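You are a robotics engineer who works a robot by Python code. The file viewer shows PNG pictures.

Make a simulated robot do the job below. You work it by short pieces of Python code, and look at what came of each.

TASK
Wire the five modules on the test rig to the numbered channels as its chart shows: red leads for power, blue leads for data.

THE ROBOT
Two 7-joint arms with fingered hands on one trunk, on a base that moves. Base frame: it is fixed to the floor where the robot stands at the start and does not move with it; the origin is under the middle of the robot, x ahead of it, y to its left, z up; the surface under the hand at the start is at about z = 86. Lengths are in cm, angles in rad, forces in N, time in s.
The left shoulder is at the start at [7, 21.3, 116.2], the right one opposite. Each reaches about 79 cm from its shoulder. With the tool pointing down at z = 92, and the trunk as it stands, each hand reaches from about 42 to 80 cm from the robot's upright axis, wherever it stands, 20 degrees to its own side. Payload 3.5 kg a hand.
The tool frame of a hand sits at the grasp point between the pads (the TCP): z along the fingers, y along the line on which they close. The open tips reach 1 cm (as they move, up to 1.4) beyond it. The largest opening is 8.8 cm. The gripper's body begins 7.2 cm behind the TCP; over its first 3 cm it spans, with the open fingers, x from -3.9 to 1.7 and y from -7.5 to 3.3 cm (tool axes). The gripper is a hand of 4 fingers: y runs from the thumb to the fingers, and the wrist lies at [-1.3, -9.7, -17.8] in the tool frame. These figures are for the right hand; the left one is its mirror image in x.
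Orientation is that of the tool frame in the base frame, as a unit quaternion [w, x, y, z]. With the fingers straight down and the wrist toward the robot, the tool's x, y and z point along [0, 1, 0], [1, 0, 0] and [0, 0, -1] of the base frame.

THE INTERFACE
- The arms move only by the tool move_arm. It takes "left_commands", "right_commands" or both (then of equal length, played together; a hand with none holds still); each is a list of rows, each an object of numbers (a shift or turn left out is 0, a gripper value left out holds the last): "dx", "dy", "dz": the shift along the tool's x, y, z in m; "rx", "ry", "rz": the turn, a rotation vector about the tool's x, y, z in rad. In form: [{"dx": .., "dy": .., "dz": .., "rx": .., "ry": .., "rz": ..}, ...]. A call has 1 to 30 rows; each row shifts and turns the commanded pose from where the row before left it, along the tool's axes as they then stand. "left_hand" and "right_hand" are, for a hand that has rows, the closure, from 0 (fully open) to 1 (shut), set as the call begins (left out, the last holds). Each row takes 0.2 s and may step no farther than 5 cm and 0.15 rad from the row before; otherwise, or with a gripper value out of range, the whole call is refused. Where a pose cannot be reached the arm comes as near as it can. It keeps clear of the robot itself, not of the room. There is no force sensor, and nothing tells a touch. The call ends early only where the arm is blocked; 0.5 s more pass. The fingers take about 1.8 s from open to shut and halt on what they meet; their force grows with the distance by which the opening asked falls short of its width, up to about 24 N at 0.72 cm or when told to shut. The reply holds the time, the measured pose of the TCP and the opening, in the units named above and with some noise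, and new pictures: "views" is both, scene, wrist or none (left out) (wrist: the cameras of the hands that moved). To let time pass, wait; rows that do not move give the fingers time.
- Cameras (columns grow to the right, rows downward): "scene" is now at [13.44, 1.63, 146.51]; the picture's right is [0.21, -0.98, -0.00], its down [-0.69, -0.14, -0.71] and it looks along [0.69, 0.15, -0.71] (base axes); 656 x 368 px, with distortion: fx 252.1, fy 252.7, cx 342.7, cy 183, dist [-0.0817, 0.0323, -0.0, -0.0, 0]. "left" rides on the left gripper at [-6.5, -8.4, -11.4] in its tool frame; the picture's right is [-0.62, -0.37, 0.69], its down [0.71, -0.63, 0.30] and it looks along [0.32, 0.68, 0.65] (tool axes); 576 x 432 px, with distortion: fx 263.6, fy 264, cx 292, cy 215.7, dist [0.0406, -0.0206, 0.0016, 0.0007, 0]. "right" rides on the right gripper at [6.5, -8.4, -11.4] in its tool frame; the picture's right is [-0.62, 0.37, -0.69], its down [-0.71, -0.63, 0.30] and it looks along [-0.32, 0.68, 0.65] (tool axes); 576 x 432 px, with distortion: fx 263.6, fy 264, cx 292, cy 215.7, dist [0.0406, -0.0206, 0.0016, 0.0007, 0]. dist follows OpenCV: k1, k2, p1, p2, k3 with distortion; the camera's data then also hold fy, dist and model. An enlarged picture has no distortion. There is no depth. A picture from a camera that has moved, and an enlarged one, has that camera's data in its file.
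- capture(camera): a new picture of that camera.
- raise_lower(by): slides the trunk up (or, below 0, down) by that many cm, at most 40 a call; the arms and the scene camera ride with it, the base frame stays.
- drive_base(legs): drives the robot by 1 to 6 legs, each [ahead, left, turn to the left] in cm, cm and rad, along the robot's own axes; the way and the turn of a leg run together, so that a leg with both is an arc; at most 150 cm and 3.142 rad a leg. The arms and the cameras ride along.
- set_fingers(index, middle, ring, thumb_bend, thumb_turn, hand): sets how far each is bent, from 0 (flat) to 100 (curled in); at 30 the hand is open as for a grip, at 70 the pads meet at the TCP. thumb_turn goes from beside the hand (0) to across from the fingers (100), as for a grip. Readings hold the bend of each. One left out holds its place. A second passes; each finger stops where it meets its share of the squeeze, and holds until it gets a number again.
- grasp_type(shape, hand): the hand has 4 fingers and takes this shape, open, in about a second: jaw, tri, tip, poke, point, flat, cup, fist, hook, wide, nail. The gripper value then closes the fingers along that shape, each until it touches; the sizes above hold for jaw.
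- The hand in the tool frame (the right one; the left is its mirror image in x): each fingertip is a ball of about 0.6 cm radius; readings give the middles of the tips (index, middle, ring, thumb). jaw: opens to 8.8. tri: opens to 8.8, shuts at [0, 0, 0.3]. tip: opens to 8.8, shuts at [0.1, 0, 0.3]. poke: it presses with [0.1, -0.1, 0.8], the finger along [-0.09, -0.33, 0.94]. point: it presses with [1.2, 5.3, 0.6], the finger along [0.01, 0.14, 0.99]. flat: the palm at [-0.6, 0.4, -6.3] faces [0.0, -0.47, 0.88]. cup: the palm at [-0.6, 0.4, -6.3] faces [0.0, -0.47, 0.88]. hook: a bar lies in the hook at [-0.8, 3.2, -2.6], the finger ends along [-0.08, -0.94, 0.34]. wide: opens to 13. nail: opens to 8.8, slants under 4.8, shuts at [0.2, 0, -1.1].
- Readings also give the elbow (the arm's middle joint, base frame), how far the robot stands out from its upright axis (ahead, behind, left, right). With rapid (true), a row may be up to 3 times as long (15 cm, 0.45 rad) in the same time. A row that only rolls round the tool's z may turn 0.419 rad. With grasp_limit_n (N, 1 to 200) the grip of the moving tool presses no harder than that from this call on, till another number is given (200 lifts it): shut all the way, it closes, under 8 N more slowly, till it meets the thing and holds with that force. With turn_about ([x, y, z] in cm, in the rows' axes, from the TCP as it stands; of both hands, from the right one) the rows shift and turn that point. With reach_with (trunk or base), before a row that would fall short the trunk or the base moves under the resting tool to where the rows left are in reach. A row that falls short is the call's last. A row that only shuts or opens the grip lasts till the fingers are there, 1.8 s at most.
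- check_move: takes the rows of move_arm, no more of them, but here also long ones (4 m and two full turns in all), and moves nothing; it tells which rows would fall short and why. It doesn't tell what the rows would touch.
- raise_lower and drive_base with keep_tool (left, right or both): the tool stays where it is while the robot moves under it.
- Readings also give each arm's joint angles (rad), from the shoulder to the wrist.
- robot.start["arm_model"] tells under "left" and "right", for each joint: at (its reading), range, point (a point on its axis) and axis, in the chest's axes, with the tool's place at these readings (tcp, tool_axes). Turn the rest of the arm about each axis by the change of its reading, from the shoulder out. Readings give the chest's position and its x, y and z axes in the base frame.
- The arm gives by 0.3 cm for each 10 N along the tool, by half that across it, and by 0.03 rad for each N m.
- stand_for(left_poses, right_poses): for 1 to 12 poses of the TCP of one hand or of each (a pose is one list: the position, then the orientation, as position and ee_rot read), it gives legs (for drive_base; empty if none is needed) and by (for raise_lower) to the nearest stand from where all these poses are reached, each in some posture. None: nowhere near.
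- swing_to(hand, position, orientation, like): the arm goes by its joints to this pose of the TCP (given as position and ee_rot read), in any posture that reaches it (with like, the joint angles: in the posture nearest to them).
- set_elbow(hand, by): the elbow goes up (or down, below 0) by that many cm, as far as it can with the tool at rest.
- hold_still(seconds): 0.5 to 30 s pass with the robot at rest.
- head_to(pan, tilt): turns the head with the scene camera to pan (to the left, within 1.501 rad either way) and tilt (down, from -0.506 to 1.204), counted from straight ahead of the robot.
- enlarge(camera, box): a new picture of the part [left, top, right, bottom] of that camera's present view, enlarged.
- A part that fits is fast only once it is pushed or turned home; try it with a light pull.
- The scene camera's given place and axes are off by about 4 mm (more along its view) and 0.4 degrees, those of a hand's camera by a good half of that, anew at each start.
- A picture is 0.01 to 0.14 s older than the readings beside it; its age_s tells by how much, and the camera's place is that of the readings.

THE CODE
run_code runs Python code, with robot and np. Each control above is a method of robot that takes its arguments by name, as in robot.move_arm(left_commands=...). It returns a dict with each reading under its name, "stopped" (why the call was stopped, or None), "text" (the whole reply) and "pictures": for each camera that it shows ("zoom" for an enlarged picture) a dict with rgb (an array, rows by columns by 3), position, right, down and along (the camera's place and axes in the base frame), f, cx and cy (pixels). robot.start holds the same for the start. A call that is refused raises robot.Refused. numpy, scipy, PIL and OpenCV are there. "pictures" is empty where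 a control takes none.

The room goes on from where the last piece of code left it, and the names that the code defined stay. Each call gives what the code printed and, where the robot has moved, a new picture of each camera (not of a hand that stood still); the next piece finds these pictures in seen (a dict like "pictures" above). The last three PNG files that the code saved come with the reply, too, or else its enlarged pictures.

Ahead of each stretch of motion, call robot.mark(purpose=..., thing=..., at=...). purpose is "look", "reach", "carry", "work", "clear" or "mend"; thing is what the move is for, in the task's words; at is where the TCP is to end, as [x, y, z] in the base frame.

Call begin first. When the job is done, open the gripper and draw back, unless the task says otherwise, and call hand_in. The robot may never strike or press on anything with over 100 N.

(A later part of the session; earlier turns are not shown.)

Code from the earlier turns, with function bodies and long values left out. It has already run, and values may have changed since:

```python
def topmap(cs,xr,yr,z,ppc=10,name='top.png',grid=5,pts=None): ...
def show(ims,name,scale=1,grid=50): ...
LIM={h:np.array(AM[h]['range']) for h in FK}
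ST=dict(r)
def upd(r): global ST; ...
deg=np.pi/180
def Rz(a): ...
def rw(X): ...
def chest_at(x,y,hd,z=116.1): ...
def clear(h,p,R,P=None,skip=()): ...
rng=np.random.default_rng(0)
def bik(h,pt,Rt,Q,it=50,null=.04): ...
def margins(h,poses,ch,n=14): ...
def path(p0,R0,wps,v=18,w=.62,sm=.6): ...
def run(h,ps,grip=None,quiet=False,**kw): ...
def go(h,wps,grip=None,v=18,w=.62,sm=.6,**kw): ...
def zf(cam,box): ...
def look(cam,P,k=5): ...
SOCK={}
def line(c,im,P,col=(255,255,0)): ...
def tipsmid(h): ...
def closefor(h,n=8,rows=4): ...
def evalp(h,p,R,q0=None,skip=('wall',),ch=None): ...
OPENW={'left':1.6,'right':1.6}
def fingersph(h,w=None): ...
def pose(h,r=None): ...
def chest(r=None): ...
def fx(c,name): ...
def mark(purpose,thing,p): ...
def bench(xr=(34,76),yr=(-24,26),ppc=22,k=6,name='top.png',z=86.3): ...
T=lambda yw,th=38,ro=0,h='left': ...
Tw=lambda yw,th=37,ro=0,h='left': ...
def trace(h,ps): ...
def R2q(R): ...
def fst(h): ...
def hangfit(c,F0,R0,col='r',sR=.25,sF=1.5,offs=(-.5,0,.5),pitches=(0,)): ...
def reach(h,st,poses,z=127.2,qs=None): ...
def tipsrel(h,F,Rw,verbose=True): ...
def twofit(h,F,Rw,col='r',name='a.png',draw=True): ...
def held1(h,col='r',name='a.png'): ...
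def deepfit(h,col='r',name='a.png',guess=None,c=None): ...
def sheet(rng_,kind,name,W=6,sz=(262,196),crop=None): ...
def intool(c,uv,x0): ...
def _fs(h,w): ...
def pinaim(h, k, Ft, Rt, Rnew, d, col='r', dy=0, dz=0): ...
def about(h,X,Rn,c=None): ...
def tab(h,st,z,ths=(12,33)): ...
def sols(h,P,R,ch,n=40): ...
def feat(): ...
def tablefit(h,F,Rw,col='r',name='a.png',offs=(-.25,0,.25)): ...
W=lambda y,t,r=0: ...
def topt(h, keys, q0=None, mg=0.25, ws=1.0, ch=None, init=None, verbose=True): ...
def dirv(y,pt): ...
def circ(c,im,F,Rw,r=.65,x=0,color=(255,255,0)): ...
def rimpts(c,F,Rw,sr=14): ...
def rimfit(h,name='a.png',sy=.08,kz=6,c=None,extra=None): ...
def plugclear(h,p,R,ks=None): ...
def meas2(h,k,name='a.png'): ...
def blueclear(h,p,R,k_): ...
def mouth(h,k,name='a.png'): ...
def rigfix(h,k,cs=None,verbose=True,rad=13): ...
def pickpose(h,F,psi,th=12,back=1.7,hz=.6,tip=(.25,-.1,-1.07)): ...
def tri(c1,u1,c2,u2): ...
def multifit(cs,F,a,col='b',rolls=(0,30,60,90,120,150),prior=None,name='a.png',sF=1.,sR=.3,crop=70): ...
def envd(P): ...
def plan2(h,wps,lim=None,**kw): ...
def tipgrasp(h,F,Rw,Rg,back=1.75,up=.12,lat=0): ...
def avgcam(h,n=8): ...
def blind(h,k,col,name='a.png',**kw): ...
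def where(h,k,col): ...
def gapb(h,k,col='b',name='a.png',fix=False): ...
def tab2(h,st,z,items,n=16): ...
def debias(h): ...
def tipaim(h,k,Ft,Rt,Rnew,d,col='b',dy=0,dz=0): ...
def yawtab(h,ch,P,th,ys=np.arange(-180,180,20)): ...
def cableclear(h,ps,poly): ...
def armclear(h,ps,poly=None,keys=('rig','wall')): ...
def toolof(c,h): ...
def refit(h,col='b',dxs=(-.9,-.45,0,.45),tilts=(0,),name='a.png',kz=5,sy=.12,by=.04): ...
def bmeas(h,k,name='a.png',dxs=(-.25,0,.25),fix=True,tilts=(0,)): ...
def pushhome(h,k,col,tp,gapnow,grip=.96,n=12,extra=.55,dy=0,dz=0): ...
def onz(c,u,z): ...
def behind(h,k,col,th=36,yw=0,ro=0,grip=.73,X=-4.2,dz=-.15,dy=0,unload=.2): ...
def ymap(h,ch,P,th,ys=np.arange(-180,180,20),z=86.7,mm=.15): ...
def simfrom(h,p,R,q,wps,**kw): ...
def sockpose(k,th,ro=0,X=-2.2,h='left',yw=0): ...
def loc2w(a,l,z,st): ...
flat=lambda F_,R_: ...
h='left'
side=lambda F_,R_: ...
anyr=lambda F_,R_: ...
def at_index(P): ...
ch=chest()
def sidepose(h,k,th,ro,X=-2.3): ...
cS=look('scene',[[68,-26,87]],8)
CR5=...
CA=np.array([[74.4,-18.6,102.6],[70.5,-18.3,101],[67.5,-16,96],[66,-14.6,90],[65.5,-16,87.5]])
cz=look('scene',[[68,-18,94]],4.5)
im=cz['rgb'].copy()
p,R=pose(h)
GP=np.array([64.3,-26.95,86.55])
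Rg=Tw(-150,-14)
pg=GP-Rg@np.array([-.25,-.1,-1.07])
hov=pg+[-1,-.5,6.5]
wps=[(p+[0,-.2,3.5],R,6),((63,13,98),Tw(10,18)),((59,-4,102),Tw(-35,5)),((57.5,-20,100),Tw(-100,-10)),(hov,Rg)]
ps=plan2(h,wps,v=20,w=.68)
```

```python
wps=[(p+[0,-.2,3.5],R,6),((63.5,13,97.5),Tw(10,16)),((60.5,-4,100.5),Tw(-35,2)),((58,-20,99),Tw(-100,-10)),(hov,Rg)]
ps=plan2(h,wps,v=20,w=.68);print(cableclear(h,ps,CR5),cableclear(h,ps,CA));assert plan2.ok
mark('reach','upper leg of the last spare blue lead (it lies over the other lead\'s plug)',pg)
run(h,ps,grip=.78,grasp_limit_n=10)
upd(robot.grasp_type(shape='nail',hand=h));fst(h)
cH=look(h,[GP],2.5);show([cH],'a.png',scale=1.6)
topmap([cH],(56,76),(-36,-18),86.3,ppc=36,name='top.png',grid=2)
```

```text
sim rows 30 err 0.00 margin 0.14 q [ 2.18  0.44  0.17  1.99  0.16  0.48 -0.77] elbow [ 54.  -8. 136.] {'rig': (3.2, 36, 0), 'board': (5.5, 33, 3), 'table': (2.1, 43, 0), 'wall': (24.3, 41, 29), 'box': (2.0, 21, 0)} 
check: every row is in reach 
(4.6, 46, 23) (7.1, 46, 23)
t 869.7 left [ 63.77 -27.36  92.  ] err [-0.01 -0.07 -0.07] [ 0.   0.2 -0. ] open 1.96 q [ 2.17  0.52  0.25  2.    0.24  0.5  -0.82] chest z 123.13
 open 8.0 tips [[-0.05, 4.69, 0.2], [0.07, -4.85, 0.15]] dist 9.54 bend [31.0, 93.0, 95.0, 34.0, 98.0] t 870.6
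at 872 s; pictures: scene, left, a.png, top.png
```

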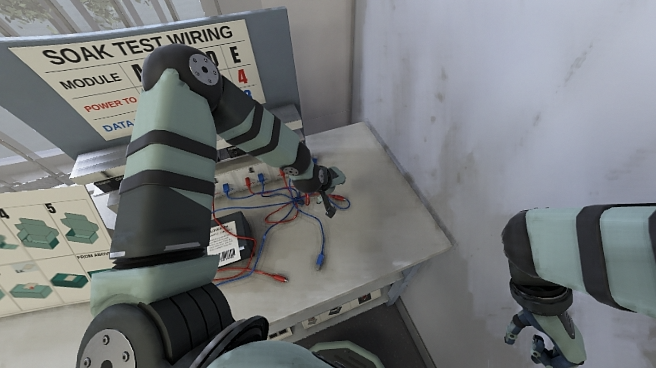

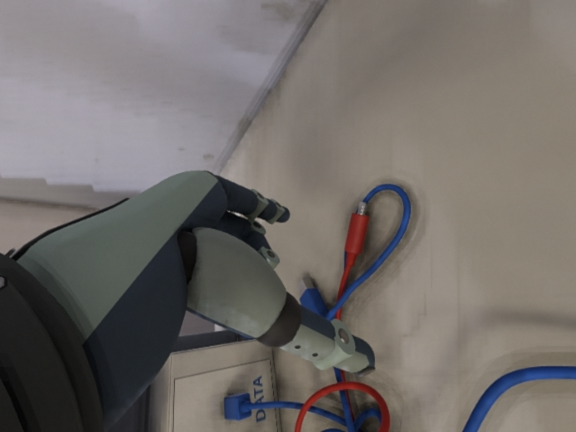

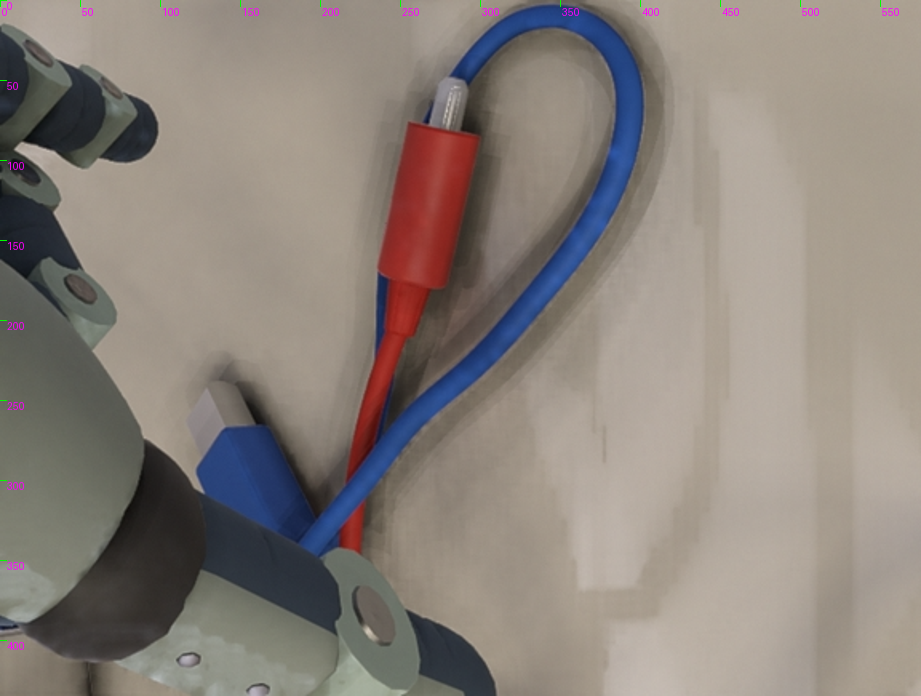

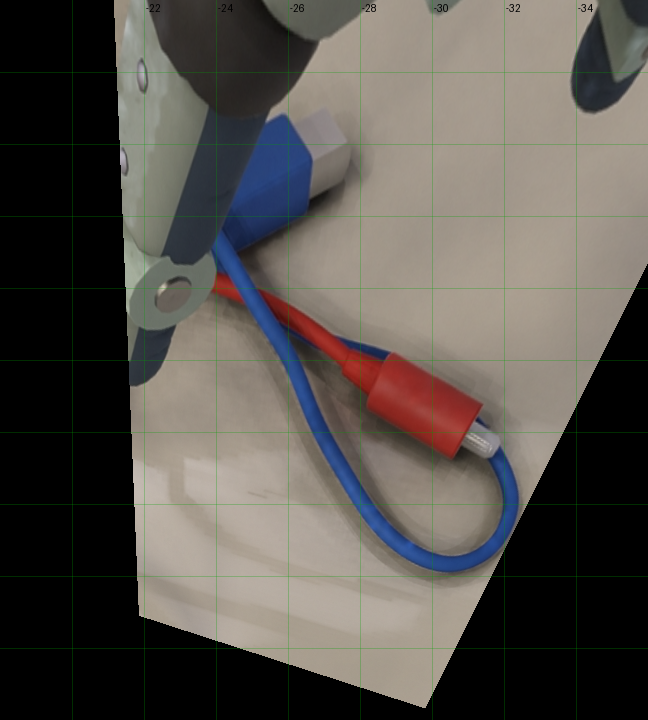

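```python
GP=np.array([62.9,-27.55,86.55]);Rg=Tw(-146,-10);pg=GP-Rg@np.array([-.25,-.1,-1.07]);p,R=pose(h);OPENW[h]=1.3
ps=plan2(h,[(pg+[0,0,3.5],Rg,3),(pg,Rg,3)],v=3,sm=.4,lim=dict(table=-.5));assert plan2.ok
run(h,ps+[ps[-1]],grip=.84,grasp_limit_n=10);fst(h);print((np.array(ST[h+'_fingertips'])[[0,3]]@pose(h)[1].T+pose(h)[0]).round(2))
c1=look(h,[GP],4)
closefor(h,5,5);fst(h);p,R=pose(h)
mark('carry','last spare blue lead: lift it off the other plug and draw it into the open',[45,-33,87])
go(h,[(p+[0,0,1.5],R,3.5),(p+[0.5,-.8,5],R,5)],sm=.3);fst(h)
c2=look(h,[tipsmid(h)],2.5);show([c1,c2],'a.png',scale=1.3,grid=0)
```

```text
sim rows 13 err 0.00 margin 0.53 q [ 1.93  0.55  0.31  1.86  0.17  0.54 -0.81] elbow [ 56.  -7. 130.] {'rig': (12.7, 46, 0), 'board': (31.4, 53, 11), 'table': (-0.1, 40, 12), 'wall': (23.5, 42, 0), 'box': (16.7, 0, 12)} 
check: every row is in reach 
t 877.5 left [ 63.47 -27.47  86.37] err [ 0.16 -0.08  0.83] [-1.3  0.2 -0.6] open 1.42 q [ 1.97  0.54  0.28  1.89  0.14  0.56 -0.8 ] chest z 123.14
 open 1.42 tips [[-0.23, 1.23, -1.1], [-0.13, -1.38, -1.22]] dist 2.61 bend [73.0, 93.0, 95.0, 50.0, 100.0] t 877.5
[[ 63.8  -28.7   87.44]
 [ 62.39 -26.5   87.52]]
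t 879.8 open 0.0 [-0.51  0.06 -1.11 -0.18 -0.52 -1.15]
 open 0.0 tips [[-0.51, 0.06, -1.11], [-0.18, -0.52, -1.15]] dist 0.67 bend [77.0, 96.0, 97.0, 55.0, 100.0] t 879.8
t 882.1 left [ 63.93 -28.21  90.54] err [ 0.14  0.06 -0.22] [0.2 0.2 0.1] open 0.0 q [ 2.11  0.53  0.28  1.94  0.24  0.47 -0.74] chest z 123.04
 open 0.0 tips [[-0.35, 0.31, -1.03], [-0.04, -0.41, -1.04]] dist 0.78 bend [76.0, 96.0, 98.0, 57.0, 100.0] t 882.1
at 884 s; pictures: scene, left, a.png
```

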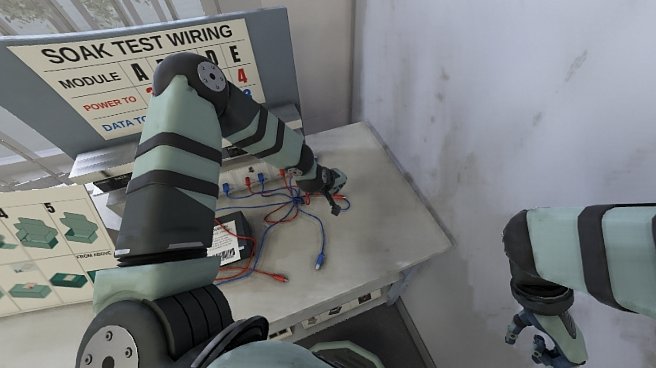

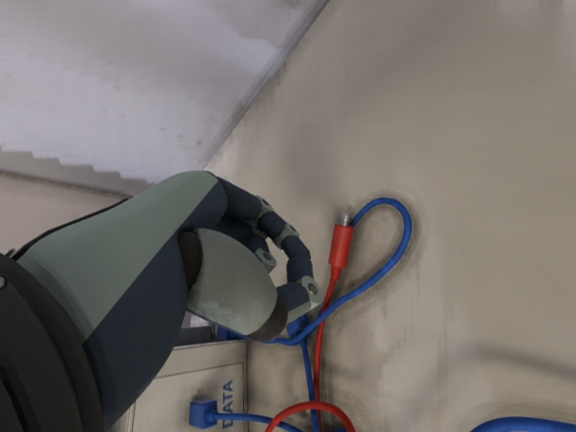

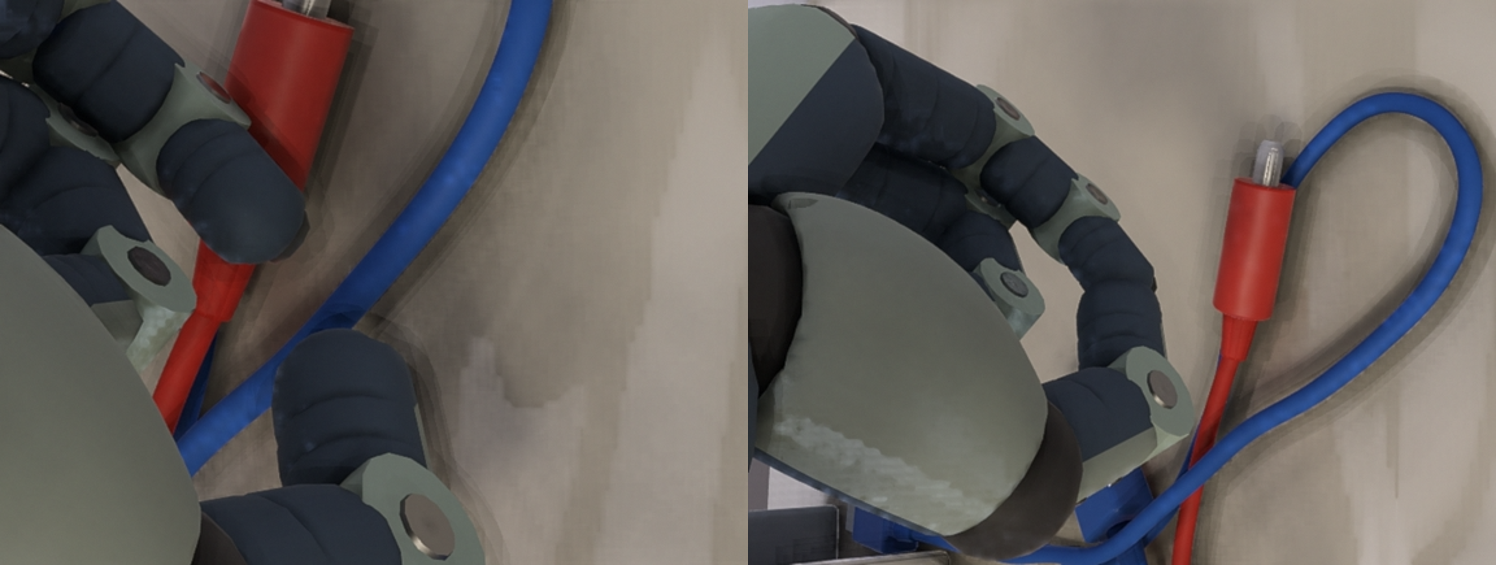

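```python
cH=look(h,[[62,-29.5,86.3]],3);cS=look('scene',[[62,-29.5,86.3]],6)
GP=np.array([61.0,-29.05,86.55]);Rg=Tw(-162,-8);pg=GP-Rg@np.array([-.25,-.1,-1.07]);OPENW[h]=1.3
S_=fingersph(h)[:5];pts=S_[:,:3]@Rg.T+pg;print(pts.round(1))
topmap([cH],(56,70),(-36,-22),86.25,ppc=50,name='top.png',grid=1,pts=list(pts)+[GP])
```

```text
[[ 61.4 -30.2  86.6]
 [ 61.7 -31.5  87.3]
 [ 61.8 -32.4  89.1]
 [ 60.6 -27.9  86.7]
 [ 59.9 -26.   87.7]]
at 887 s; pictures: top.png
```

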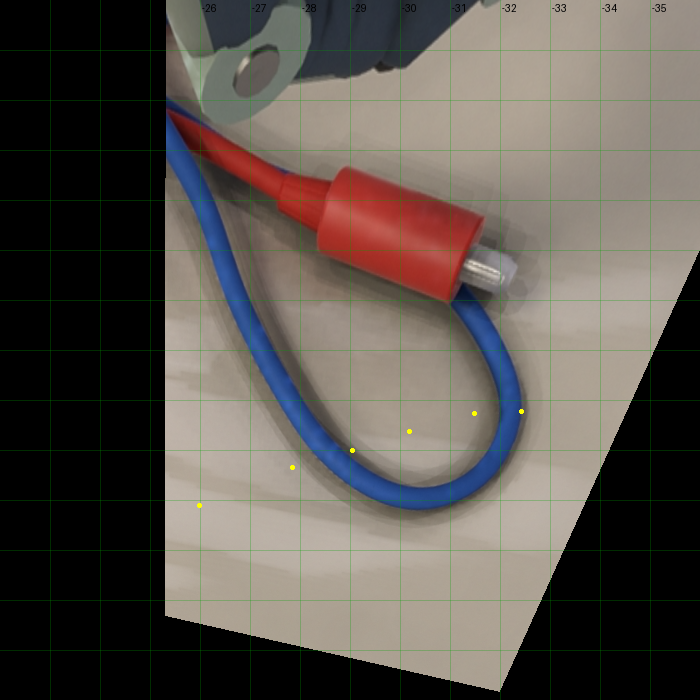

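```python
GP=np.array([61.35,-28.3,86.52]);Rg=Tw(-156,-8);pg=GP-Rg@np.array([-.25,-.1,-1.07]);p,R=pose(h)
mark('mend','upper leg of the last spare blue lead: pinch it nearer the bend',pg)
ps=plan2(h,[(pg+[0,0,2.5],Rg,4),(pg,Rg,3)],v=4,sm=.4,lim=dict(table=-.5));assert plan2.ok
run(h,ps+[ps[-1]],grip=.84,grasp_limit_n=10);fst(h);print((np.array(ST[h+'_fingertips'])[[0,3]]@pose(h)[1].T+pose(h)[0]).round(2))
c1=look(h,[GP],4);show([c1],'a.png',scale=1.3,grid=0)
```

```text
sim rows 11 err 0.00 margin 0.58 q [ 1.94  0.58  0.27  1.87  0.01  0.45 -1.03] elbow [ 56.  -6. 130.] {'rig': (12.7, 46, 0), 'board': (30.6, 53, 9), 'table': (-0.1, 40, 10), 'wall': (22.8, 42, 0), 'box': (16.3, 0, 10)} 
check: every row is in reach 
t 890.8 left [ 61.67 -28.18  85.61] err [-0.08  0.05  0.11] [ 0.1 -0.  -0.2] open 1.36 q [ 1.96  0.55  0.24  1.89 -0.02  0.46 -1.  ] chest z 123.05
 open 1.36 tips [[-0.19, 1.28, -1.1], [-0.17, -1.25, -1.16]] dist 2.53 bend [73.0, 93.0, 95.0, 50.0, 100.0] t 890.8
[[ 61.88 -29.49  86.67]
 [ 60.86 -27.18  86.74]]
at 891 s; pictures: scene, left, a.png
```

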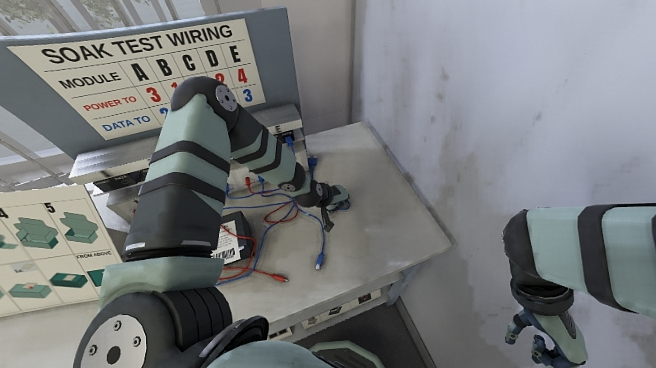

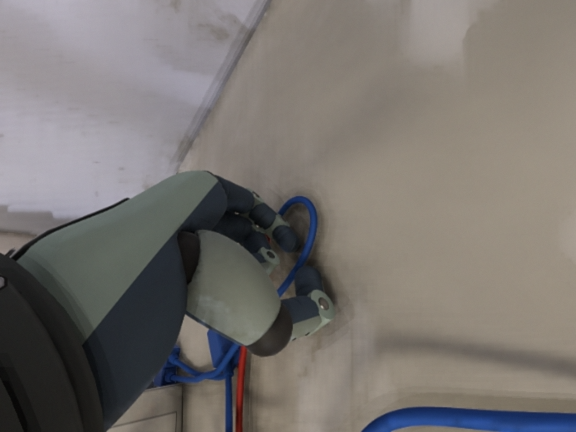

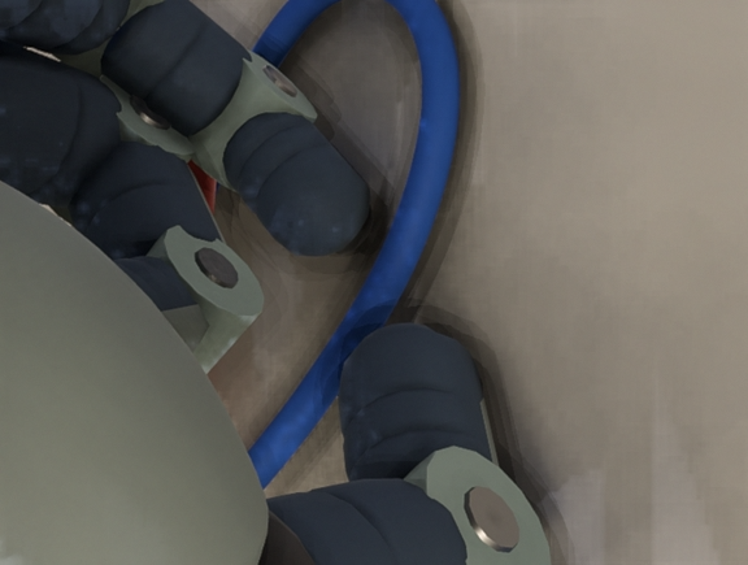

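```python
p,R=pose(h);q=p+[0,0,-.3];run(h,[(q,R)]*2,quiet=True);print(pose(h)[0]-p)
closefor(h,5,5);fst(h);p,R=pose(h)
mark('carry','last spare blue lead: lift it off the other plug and draw it into the open',[45,-33,87])
go(h,[(p+[0,0,1.5],R,3.5),(p+[0.8,-.8,5],R,5)],sm=.3);fst(h)
c2=look(h,[tipsmid(h)],2.5);cS=look('scene',[[68,-27,88]],5);show([c2,cS],'a.png',scale=1.3,grid=0)
```

```text
[-0.01 -0.14  0.  ]
t 893.0 open 0.23 [-0.3   0.49 -1.07 -0.25 -0.84 -1.23]
 open 0.23 tips [[-0.3, 0.49, -1.07], [-0.25, -0.84, -1.23]] dist 1.34 bend [75.0, 94.0, 96.0, 51.0, 100.0] t 893.0
t 895.0 left [ 62.55 -29.    90.16] err [ 0.01  0.26 -0.44] [0.3 0.1 0.1] open 0.04 q [ 2.1   0.57  0.26  1.93  0.08  0.38 -0.96] chest z 123.09
 open 0.04 tips [[-0.3, 0.49, -1.07], [-0.27, -0.83, -1.05]] dist 1.32 bend [75.0, 97.0, 99.0, 51.0, 100.0] t 895.0
at 895 s; pictures: scene, left, a.png
```

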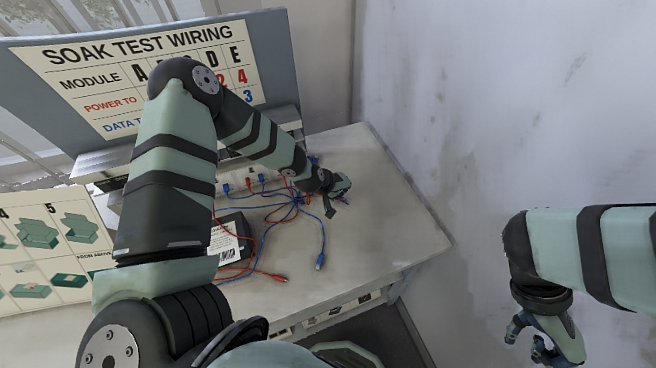

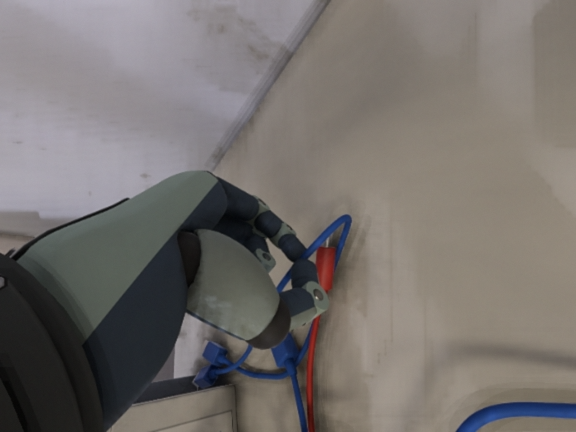

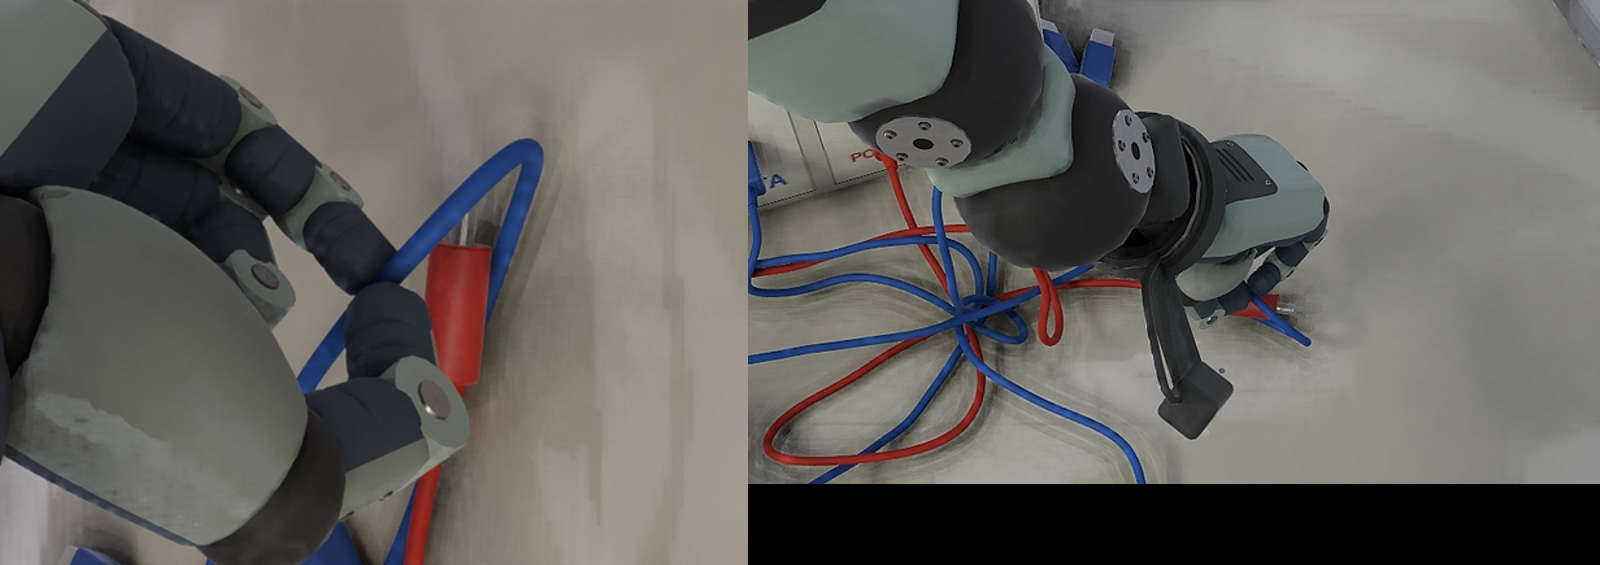

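```python
p,R=pose(h);wps=[((64.5,-33,95),Tw(-145,-5)),((66,-44,93.5),Tw(-135,0))]
ps=plan2(h,wps,v=11,w=.5);assert plan2.ok
run(h,ps);fst(h)
cs=bench((44,92),(-54,-10),ppc=19,k=5,name='top.png')
```

```text
sim rows 12 err 0.00 margin 0.60 q [ 1.91  0.25  0.59  1.35  0.47  0.09 -0.41] elbow [ 52. -16. 130.] {'rig': (13.8, 17, 4), 'board': (32.2, 53, 0), 'table': (4.6, 40, 0), 'wall': (7.5, 42, 11), 'box': (19.8, 0, 0)} 
check: every row is in reach 
t 897.8 left [ 65.82 -44.08  93.55] err [-0.18 -0.08  0.05] [-0.4  0.2  0.6] open 0.04 q [ 1.95  0.22  0.52  1.39  0.42  0.1  -0.36] chest z 123.2
 open 0.04 tips [[-0.3, 0.49, -1.07], [-0.27, -0.83, -1.05]] dist 1.32 bend [75.0, 97.0, 99.0, 51.0, 100.0] t 897.8
at 898 s; pictures: scene, left, top.png
```

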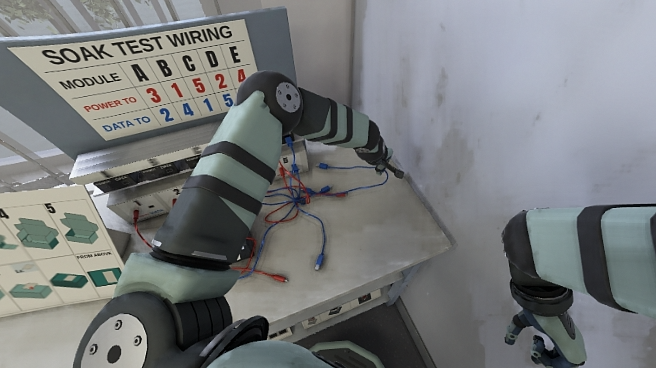

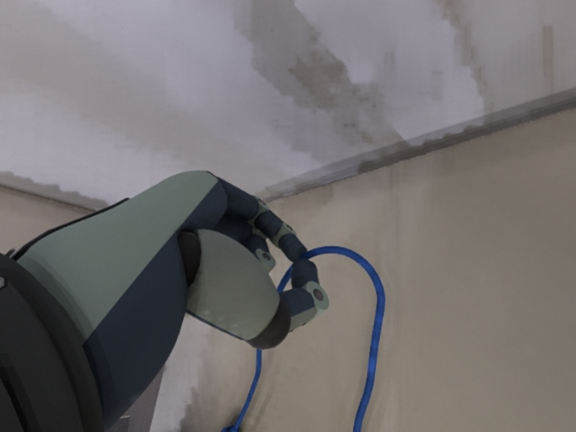

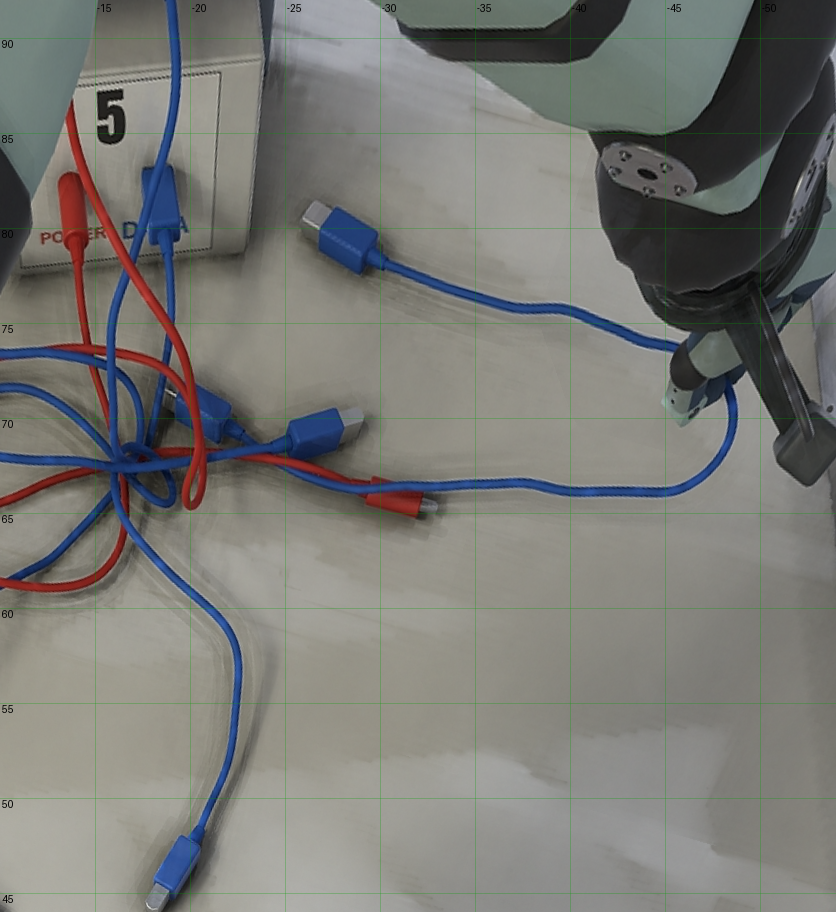

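```python
p,R=pose(h);wps=[((59,-48.5,89.5),Tw(-140,0)),((46,-48.5,87.5),Tw(-155,0))]
ps=plan2(h,wps,v=10,w=.5);armclear(h,ps);assert plan2.ok
run(h,ps);fst(h)
cs=bench((40,88),(-54,-10),ppc=19,k=5,name='top.png')
```

```text
sim rows 15 err 0.00 margin 0.45 q [ 1.77  0.06  0.78  1.61  0.51  0.41 -0.46] elbow [ 49. -21. 127.] {'rig': (18.4, 16, 0), 'board': (38.4, 54, 0), 'table': (1.9, 40, 13), 'wall': (3.7, 42, 6), 'box': (28.7, 54, 14)} 
check: every row is in reach 
arm axis to ('rig', 'wall') cable: 23/19 24/19 25/18 27/18 28/17 30/16 31/16 32/17 32/17 33/17 34/17 34/18 34/18 35/18 34/18
t 901.9 left [ 46.04 -48.55  87.68] err [ 0.04 -0.05  0.18] [ 0.3 -0.4 -0.4] open 0.08 q [ 1.85 -0.03  0.64  1.62  0.41  0.37 -0.33] chest z 123.41
 open 0.08 tips [[-0.29, 0.49, -0.95], [-0.27, -0.83, -1.05]] dist 1.32 bend [75.0, 97.0, 99.0, 51.0, 100.0] t 901.9
at 902 s; pictures: scene, left, top.png
```

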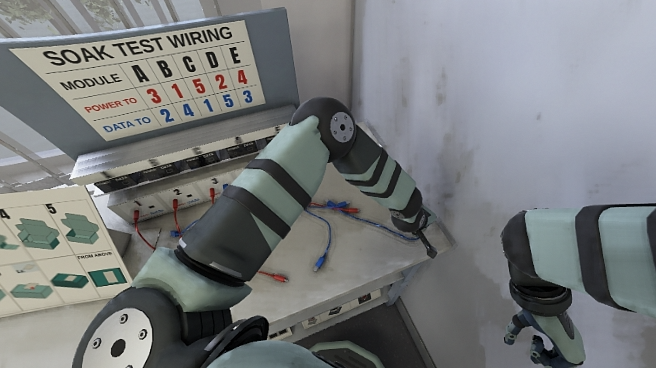

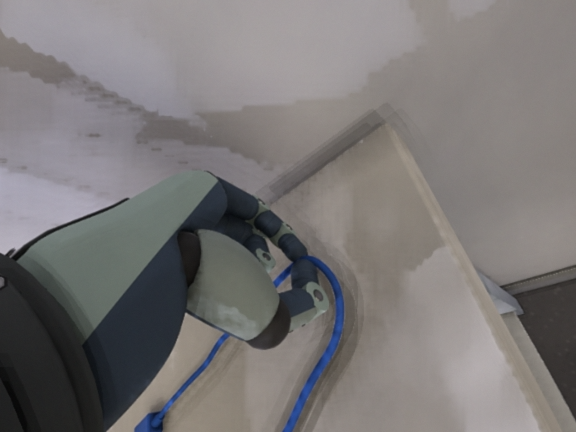

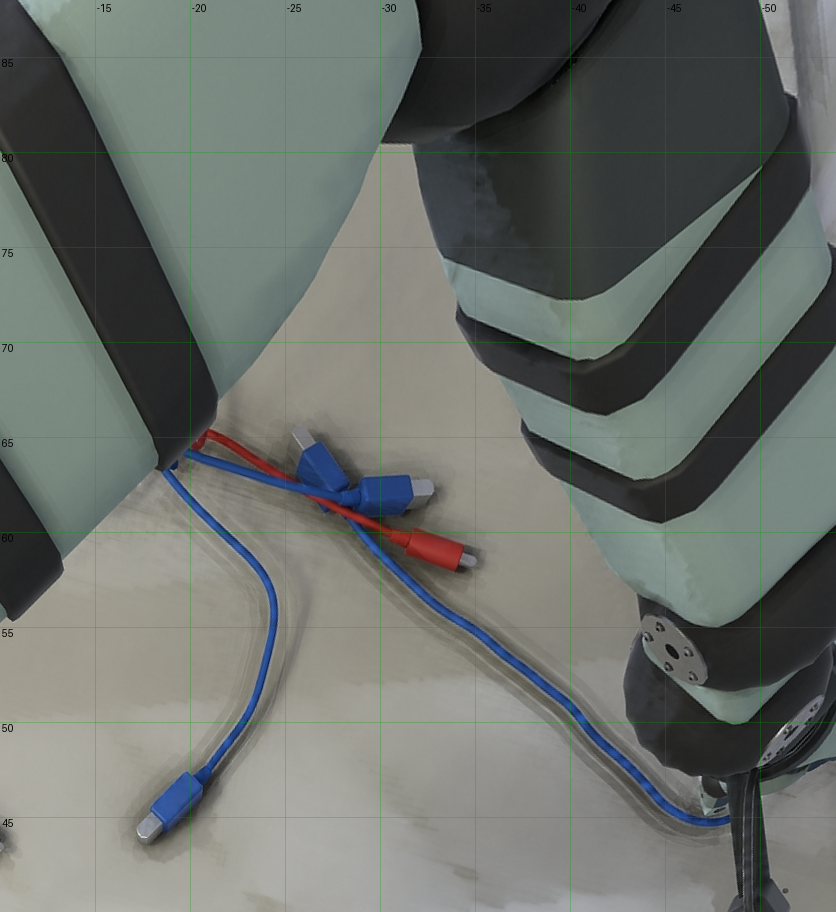

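```python
c=fx(robot.capture(camera=h)['pictures'][h],h);Pb=onz(c,(150,425),86.7);print(Pb)
cz=zf(h,[90,330,230,432]);show([cz],'a.png',scale=1.3)
cS=look('scene',[[66,20,87]],5);show([cS],'b.png',scale=1.6,grid=0)
OPENW[h]=2.4;ch=chest()
for P,ys in (((66,-38),(30,15,0,-15,-30)),((63,-41),(15,0,-15,-30)),((60,-42),(0,-15,-30,-45))):
    o=[]
    for y_ in ys:
        e,m,cl,q=evalp(h,np.array([*P,87.]),Tw(y_,38),q0=[2,.1,0,1.5,.6,-.3,2.2]);o.append('%d: e%.1f m%.2f/%d'%(y_,e,m,np.minimum(q-LIM[h][:,0],LIM[h][:,1]-q).argmin()))
    print(P,o)
```

```text
[ 66.149 -39.918  86.7  ]
(66, -38) ['30: e13.0 m0.01/6', '15: e7.3 m0.01/6', '0: e0.8 m0.01/1', '-15: e4.9 m0.01/1', '-30: e0.0 m0.04/1']
(63, -41) ['15: e11.6 m0.01/6', '0: e3.3 m0.01/6', '-15: e12.1 m0.01/1', '-30: e0.1 m0.01/1']
(60, -42) ['0: e4.4 m0.01/1', '-15: e17.3 m0.01/1', '-30: e1.8 m0.01/1', '-45: e0.0 m0.05/1']
at 902 s; pictures: a.png, b.png
```

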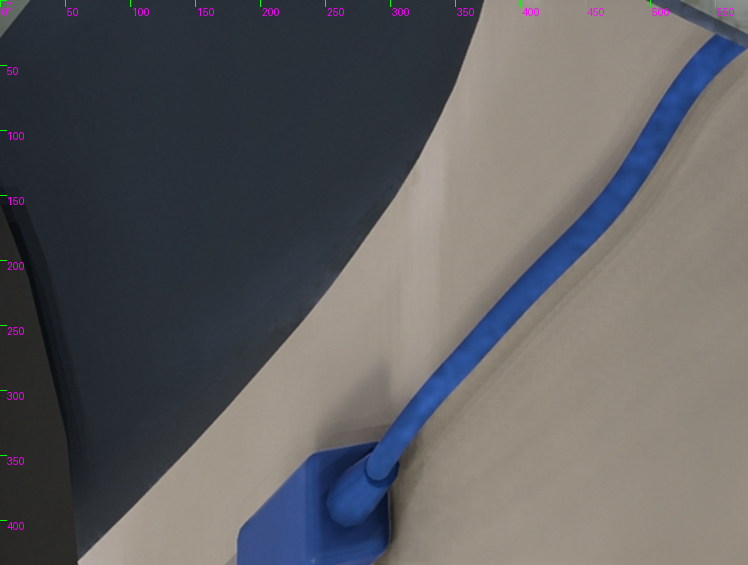

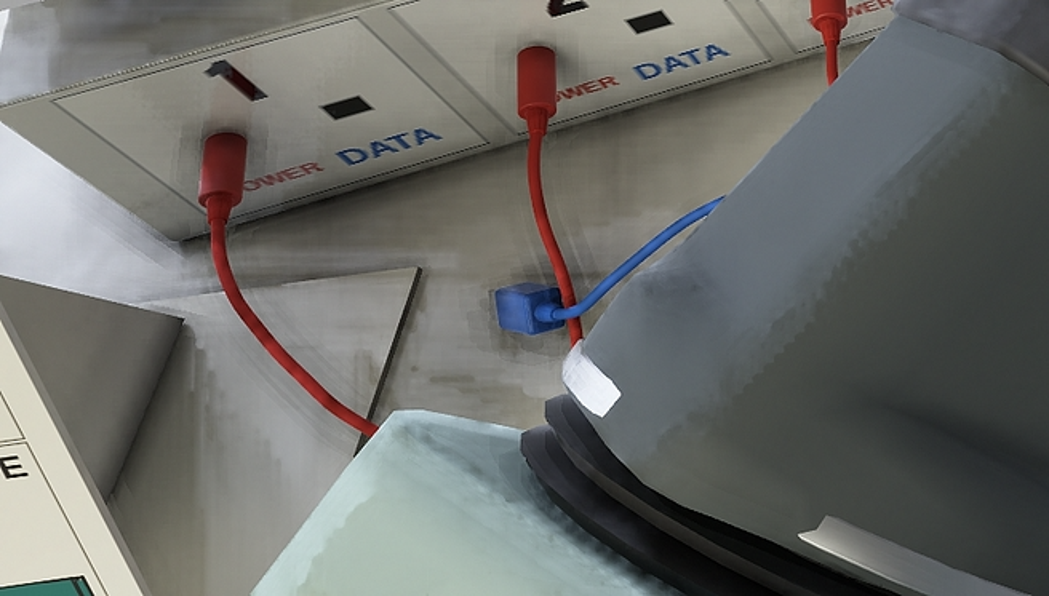

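```python
def best(h,P,R,ch,n=40,q6=None):
    cp,cR=ch;lo,hi=LIM[h].T;Q,e,P_=bik(h,np.repeat([cR.T@(P-cp)],n,0),np.repeat([cR.T@R],n,0),lo+(hi-lo)*rng.uniform(.1,.9,(n,7)))
    m=np.minimum(Q-lo,hi-Q).min(1);m[e>.15]=-1
    if q6 is not None: m[Q[:,6]*q6<0]=-1
    i=m.argmax();return m[i],Q[i],P_[i]@cR.T+cp
for hd in (-.75,-1.0,-1.2):
  for z in (116,123):
    ch=chest_at(8.2,-12.3,hd,z);o=[]
    for P,y_ in (((67.5,-39.3),25),((66,-38),5),((64,-39),-15),((62,-40),-35),((59,-42),-60)):
        m,q,Pj=best(h,np.array([*P,87.]),Tw(y_,36),ch,q6=1);cl=clear(h,np.array([*P,87.]),Tw(y_,36),Pj);o.append('%d: m%.2f/%d wall %.1f'%(y_,m,np.minimum(q-LIM[h][:,0],LIM[h][:,1]-q).argmin(),cl['wall'][0]))
    print(hd,z,o)
```

```text
-0.75 116 ['25: m-1.00/2 wall -1.3', '5: m0.02/3 wall 3.5', '-15: m-1.00/1 wall 5.6', '-35: m0.14/1 wall 6.9', '-60: m0.28/1 wall 8.9']
-0.75 123 ['25: m-1.00/6 wall -1.3', '5: m0.03/1 wall 3.5', '-15: m0.14/3 wall 5.6', '-35: m0.15/1 wall 6.9', '-60: m0.38/5 wall 8.9']
-1.0 116 ['25: m0.24/1 wall -1.3', '5: m0.20/1 wall 3.0', '-15: m0.28/1 wall 5.6', '-35: m0.33/1 wall 6.9', '-60: m0.39/4 wall 8.9']
-1.0 123 ['25: m-1.00/6 wall -1.3', '5: m0.18/1 wall 3.5', '-15: m0.28/4 wall 5.6', '-35: m0.33/1 wall 6.9', '-60: m0.39/1 wall 8.9']
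-1.2 116 ['25: m0.40/1 wall -1.3', '5: m0.43/1 wall 3.2', '-15: m0.44/1 wall 5.6', '-35: m0.46/4 wall 6.9', '-60: m0.40/3 wall 8.9']
-1.2 123 ['25: m0.44/1 wall -1.3', '5: m0.44/1 wall 3.2', '-15: m0.42/4 wall 5.6', '-35: m0.43/4 wall 6.9', '-60: m0.43/4 wall 8.9']
at 902 s; pictures: none, as the robot has not moved
```

```python
p,R=pose(h);OPENW[h]=.3
wps=[((49,-48,98),Tw(-160,0)),((49,-47,105),Tw(-175,0)),((49.5,-38,102),Tw(-215,0)),((50,-29,94),Tw(-245,0)),((50,-24.6,86.1),Tw(-255,0),7)]
ps=plan2(h,wps,v=11,w=.55);trace(h,ps);print(cableclear(h,ps,CR5));assert plan2.ok
mark('carry','last spare blue lead: lay its plug where the left hand can take it',wps[-1][0])
run(h,ps);fst(h)
cs=bench((38,80),(-56,-10),ppc=19,k=5,name='top.png')
```

```text
sim rows 30 err 0.00 margin 0.38 q [ 1.92  0.41  0.18  1.69 -0.15 -0.71 -2.32] elbow [ 55. -11. 130.] {'rig': (14.7, 49, 28), 'board': (33.3, 53, 19), 'table': (0.5, 40, 29), 'wall': (4.9, 42, 0), 'box': (11.8, 36, 29)} 
check: every row is in reach 
0.38/1 0.41/1 0.45/1 0.49/1 0.52/1 0.56/1 0.60/1 0.64/1 0.68/1 0.72/1 0.73/3 0.72/3 0.71/3 0.70/3 0.71/3 0.71/3 0.71/3 0.71/3 0.72/3 0.72/3 0.73/3 0.74/3 0.75/3 0.76/3 0.75/6 0.72/6 0.69/6 0.67/6 0.67/6 0.68/6
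(6.3, 0, 29)
t 908.3 left [ 50.01 -24.39  86.  ] err [ 0.01  0.21 -0.1 ] [-0.1  0.4  0. ] open 0.06 q [ 1.94  0.38  0.13  1.7  -0.22 -0.7  -2.29] chest z 123.14
 open 0.06 tips [[-0.28, 0.52, -1.14], [-0.27, -0.83, -1.05]] dist 1.35 bend [75.0, 97.0, 99.0, 51.0, 100.0] t 908.3
at 908 s; pictures: scene, left, top.png
```

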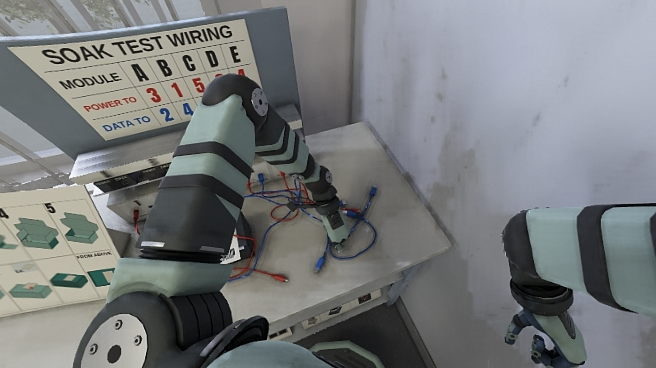

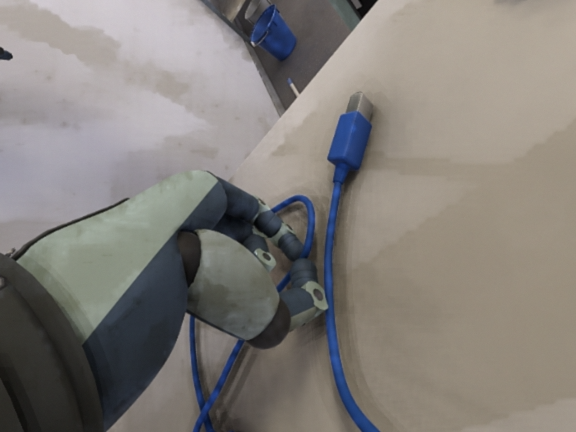

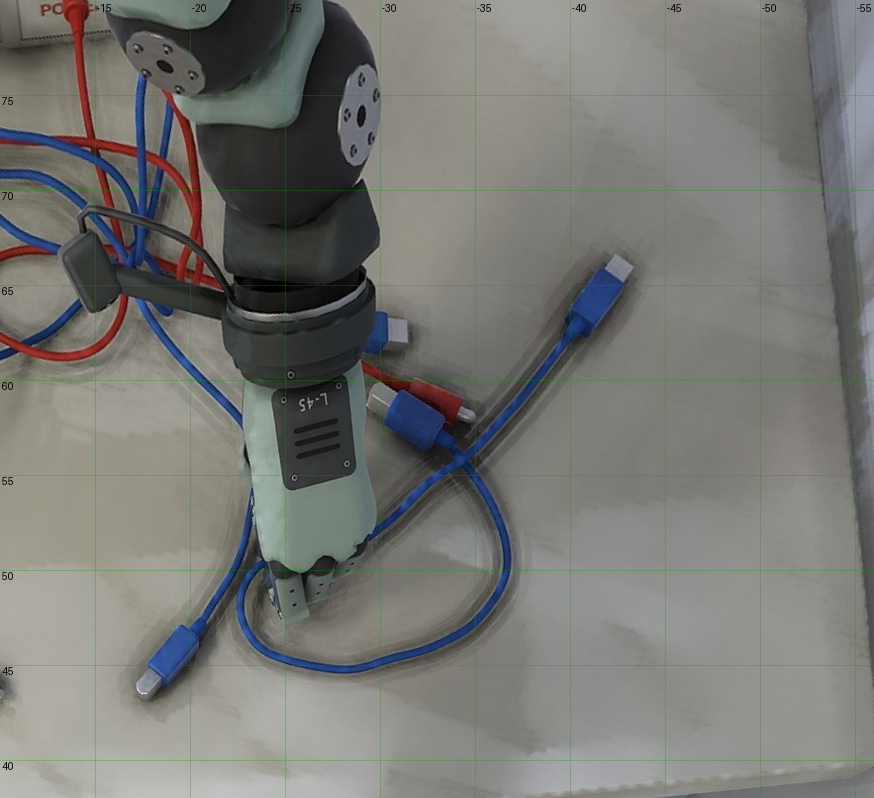

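```python
p,R=pose(h);FA=np.array([62.6,-30.0,86.6]);Rg=Tw(-90,38);OPENW[h]=2.0
G=FA+[0,1.7,.05];pg=G-Rg@np.array([0,-.08,.33]);hov=pg+[-.8,-1.2,6.3]
wps=[(p+[0,0,4],R,8),((54,-30,96),Tw(-190,8)),((59,-32,96),Tw(-125,25)),(hov,Rg)]
ps=plan2(h,wps,v=18,w=.68);trace(h,ps);print(cableclear(h,ps,CR5),cableclear(h,[(pg,Rg)],CR5),cableclear(h,[(pg,Rg)],CA));assert plan2.ok
mark('clear','last spare blue lead',wps[0][0])
run(h,[(p,R)]*2,grip=.76,grasp_limit_n=10,quiet=True)
mark('reach','flat plug of the blue lead for channel 1 data',pg)
run(h,ps)
upd(robot.grasp_type(shape='tip',hand=h));fst(h)
cH=look(h,[FA],2.5);show([cH],'a.png',scale=1.6)
cs=bench((38,80),(-56,-10),ppc=19,k=5,name='top.png')
```

```text
sim rows 28 err 0.00 margin 0.39 q [1.99 0.84 0.45 2.13 0.18 0.89 0.16] elbow [ 57.   1. 129.] {'rig': (12.9, 42, 26), 'board': (24.1, 53, 27), 'table': (0.5, 40, 0), 'wall': (20.9, 42, 16), 'box': (11.5, 36, 0)} 
check: every row is in reach 
0.73/6 0.74/6 0.76/1 0.75/3 0.74/3 0.73/3 0.72/3 0.70/3 0.68/3 0.66/3 0.64/3 0.61/3 0.59/3 0.58/3 0.56/3 0.54/3 0.53/3 0.51/3 0.49/3 0.48/3 0.47/3 0.45/3 0.43/3 0.41/3 0.39/3 0.39/3 0.39/3 0.39/3
(3.5, 32, 27) (1.0, 32, 0) (5.7, 32, 0)
t 915.9 left [ 61.89 -29.54  93.15] err [ 0.01 -0.24 -0.06] [0.  0.4 0.1] open 2.22 q [1.97 0.86 0.49 2.13 0.21 0.9  0.15] chest z 123.12
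 open 7.95 tips [[0.04, 4.4, 0.31], [-0.08, -4.85, 0.15]] dist 9.25 bend [33.0, 93.0, 95.0, 33.0, 97.0] t 916.8
at 917 s; pictures: scene, left, a.png, top.png
```

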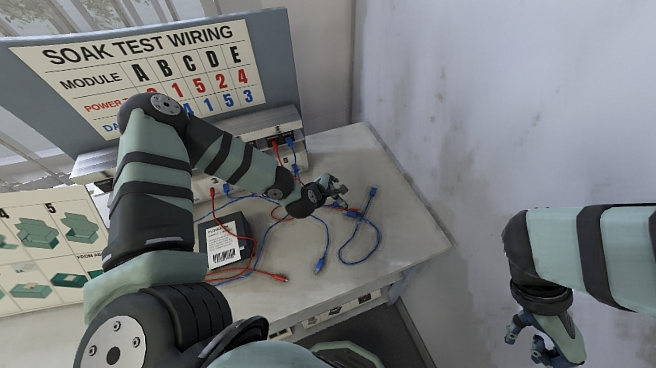

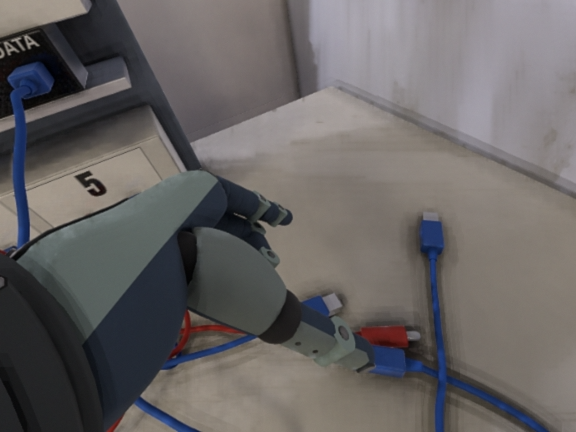

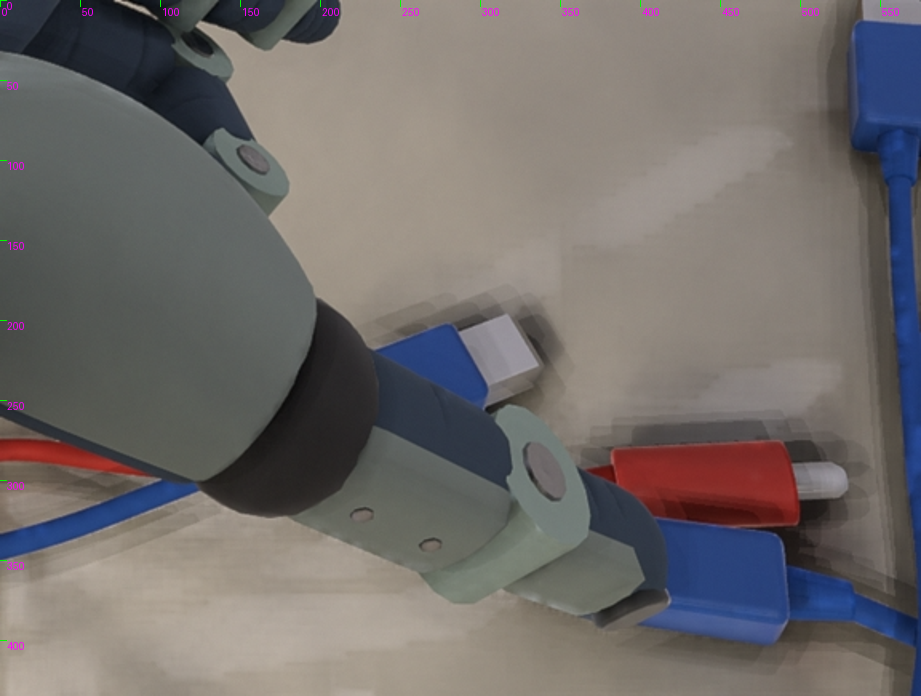

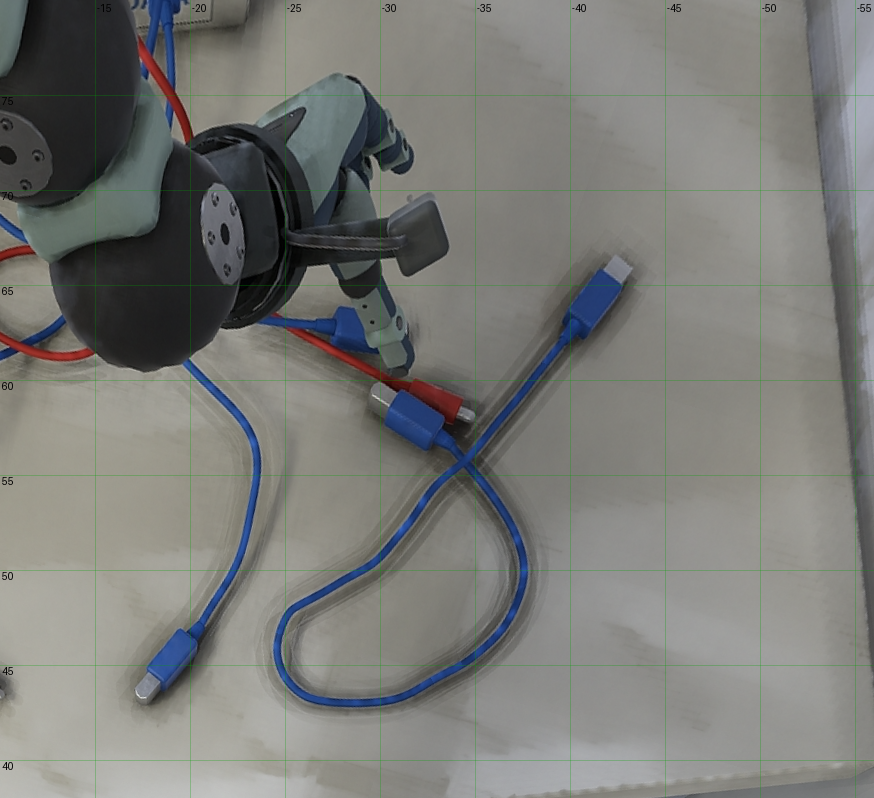

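```python
p,R=pose(h);q=pg+[0,-.2,2.6];run(h,path(p,R,[(q,Rg)],v=3.5,sm=.3)+[(q,Rg)],grip=.76,grasp_limit_n=10);fst(h)
FA,RA=tablefit(h,FA,Rz(-95*deg),'b',name='a.png',offs=(-.4,0,.4))
cH=look(h,[FA+[-.5,1.5,0]],3);topmap([cH],(57,67),(-35,-23),86.25,ppc=60,name='top.png',grid=1,pts=[FA,FA-RA[:,0]*2.8])
```

```text
t 919.3 left [ 62.7  -28.5   89.53] err [ 0.02 -0.2   0.02] [ 0.  -0.1  0.1] open 2.17 q [ 1.86  0.85  0.41  2.05 -0.06  0.9  -0.02] chest z 123.12
 open 2.17 tips [[-0.02, 1.58, 0.34], [0.02, -1.71, 0.2]] dist 3.29 bend [60.0, 93.0, 95.0, 61.0, 100.0] t 919.3
 fit 75 [ 62.25 -30.08  86.47] yaw -98.2 pitch -6.6 roll -8.2
 tips vs plug [[-1.75, 1.96, 2.63], [-1.75, -1.33, 2.71]] mid [-1.75  0.31  2.67]
at 919 s; pictures: scene, left, a.png, top.png
```

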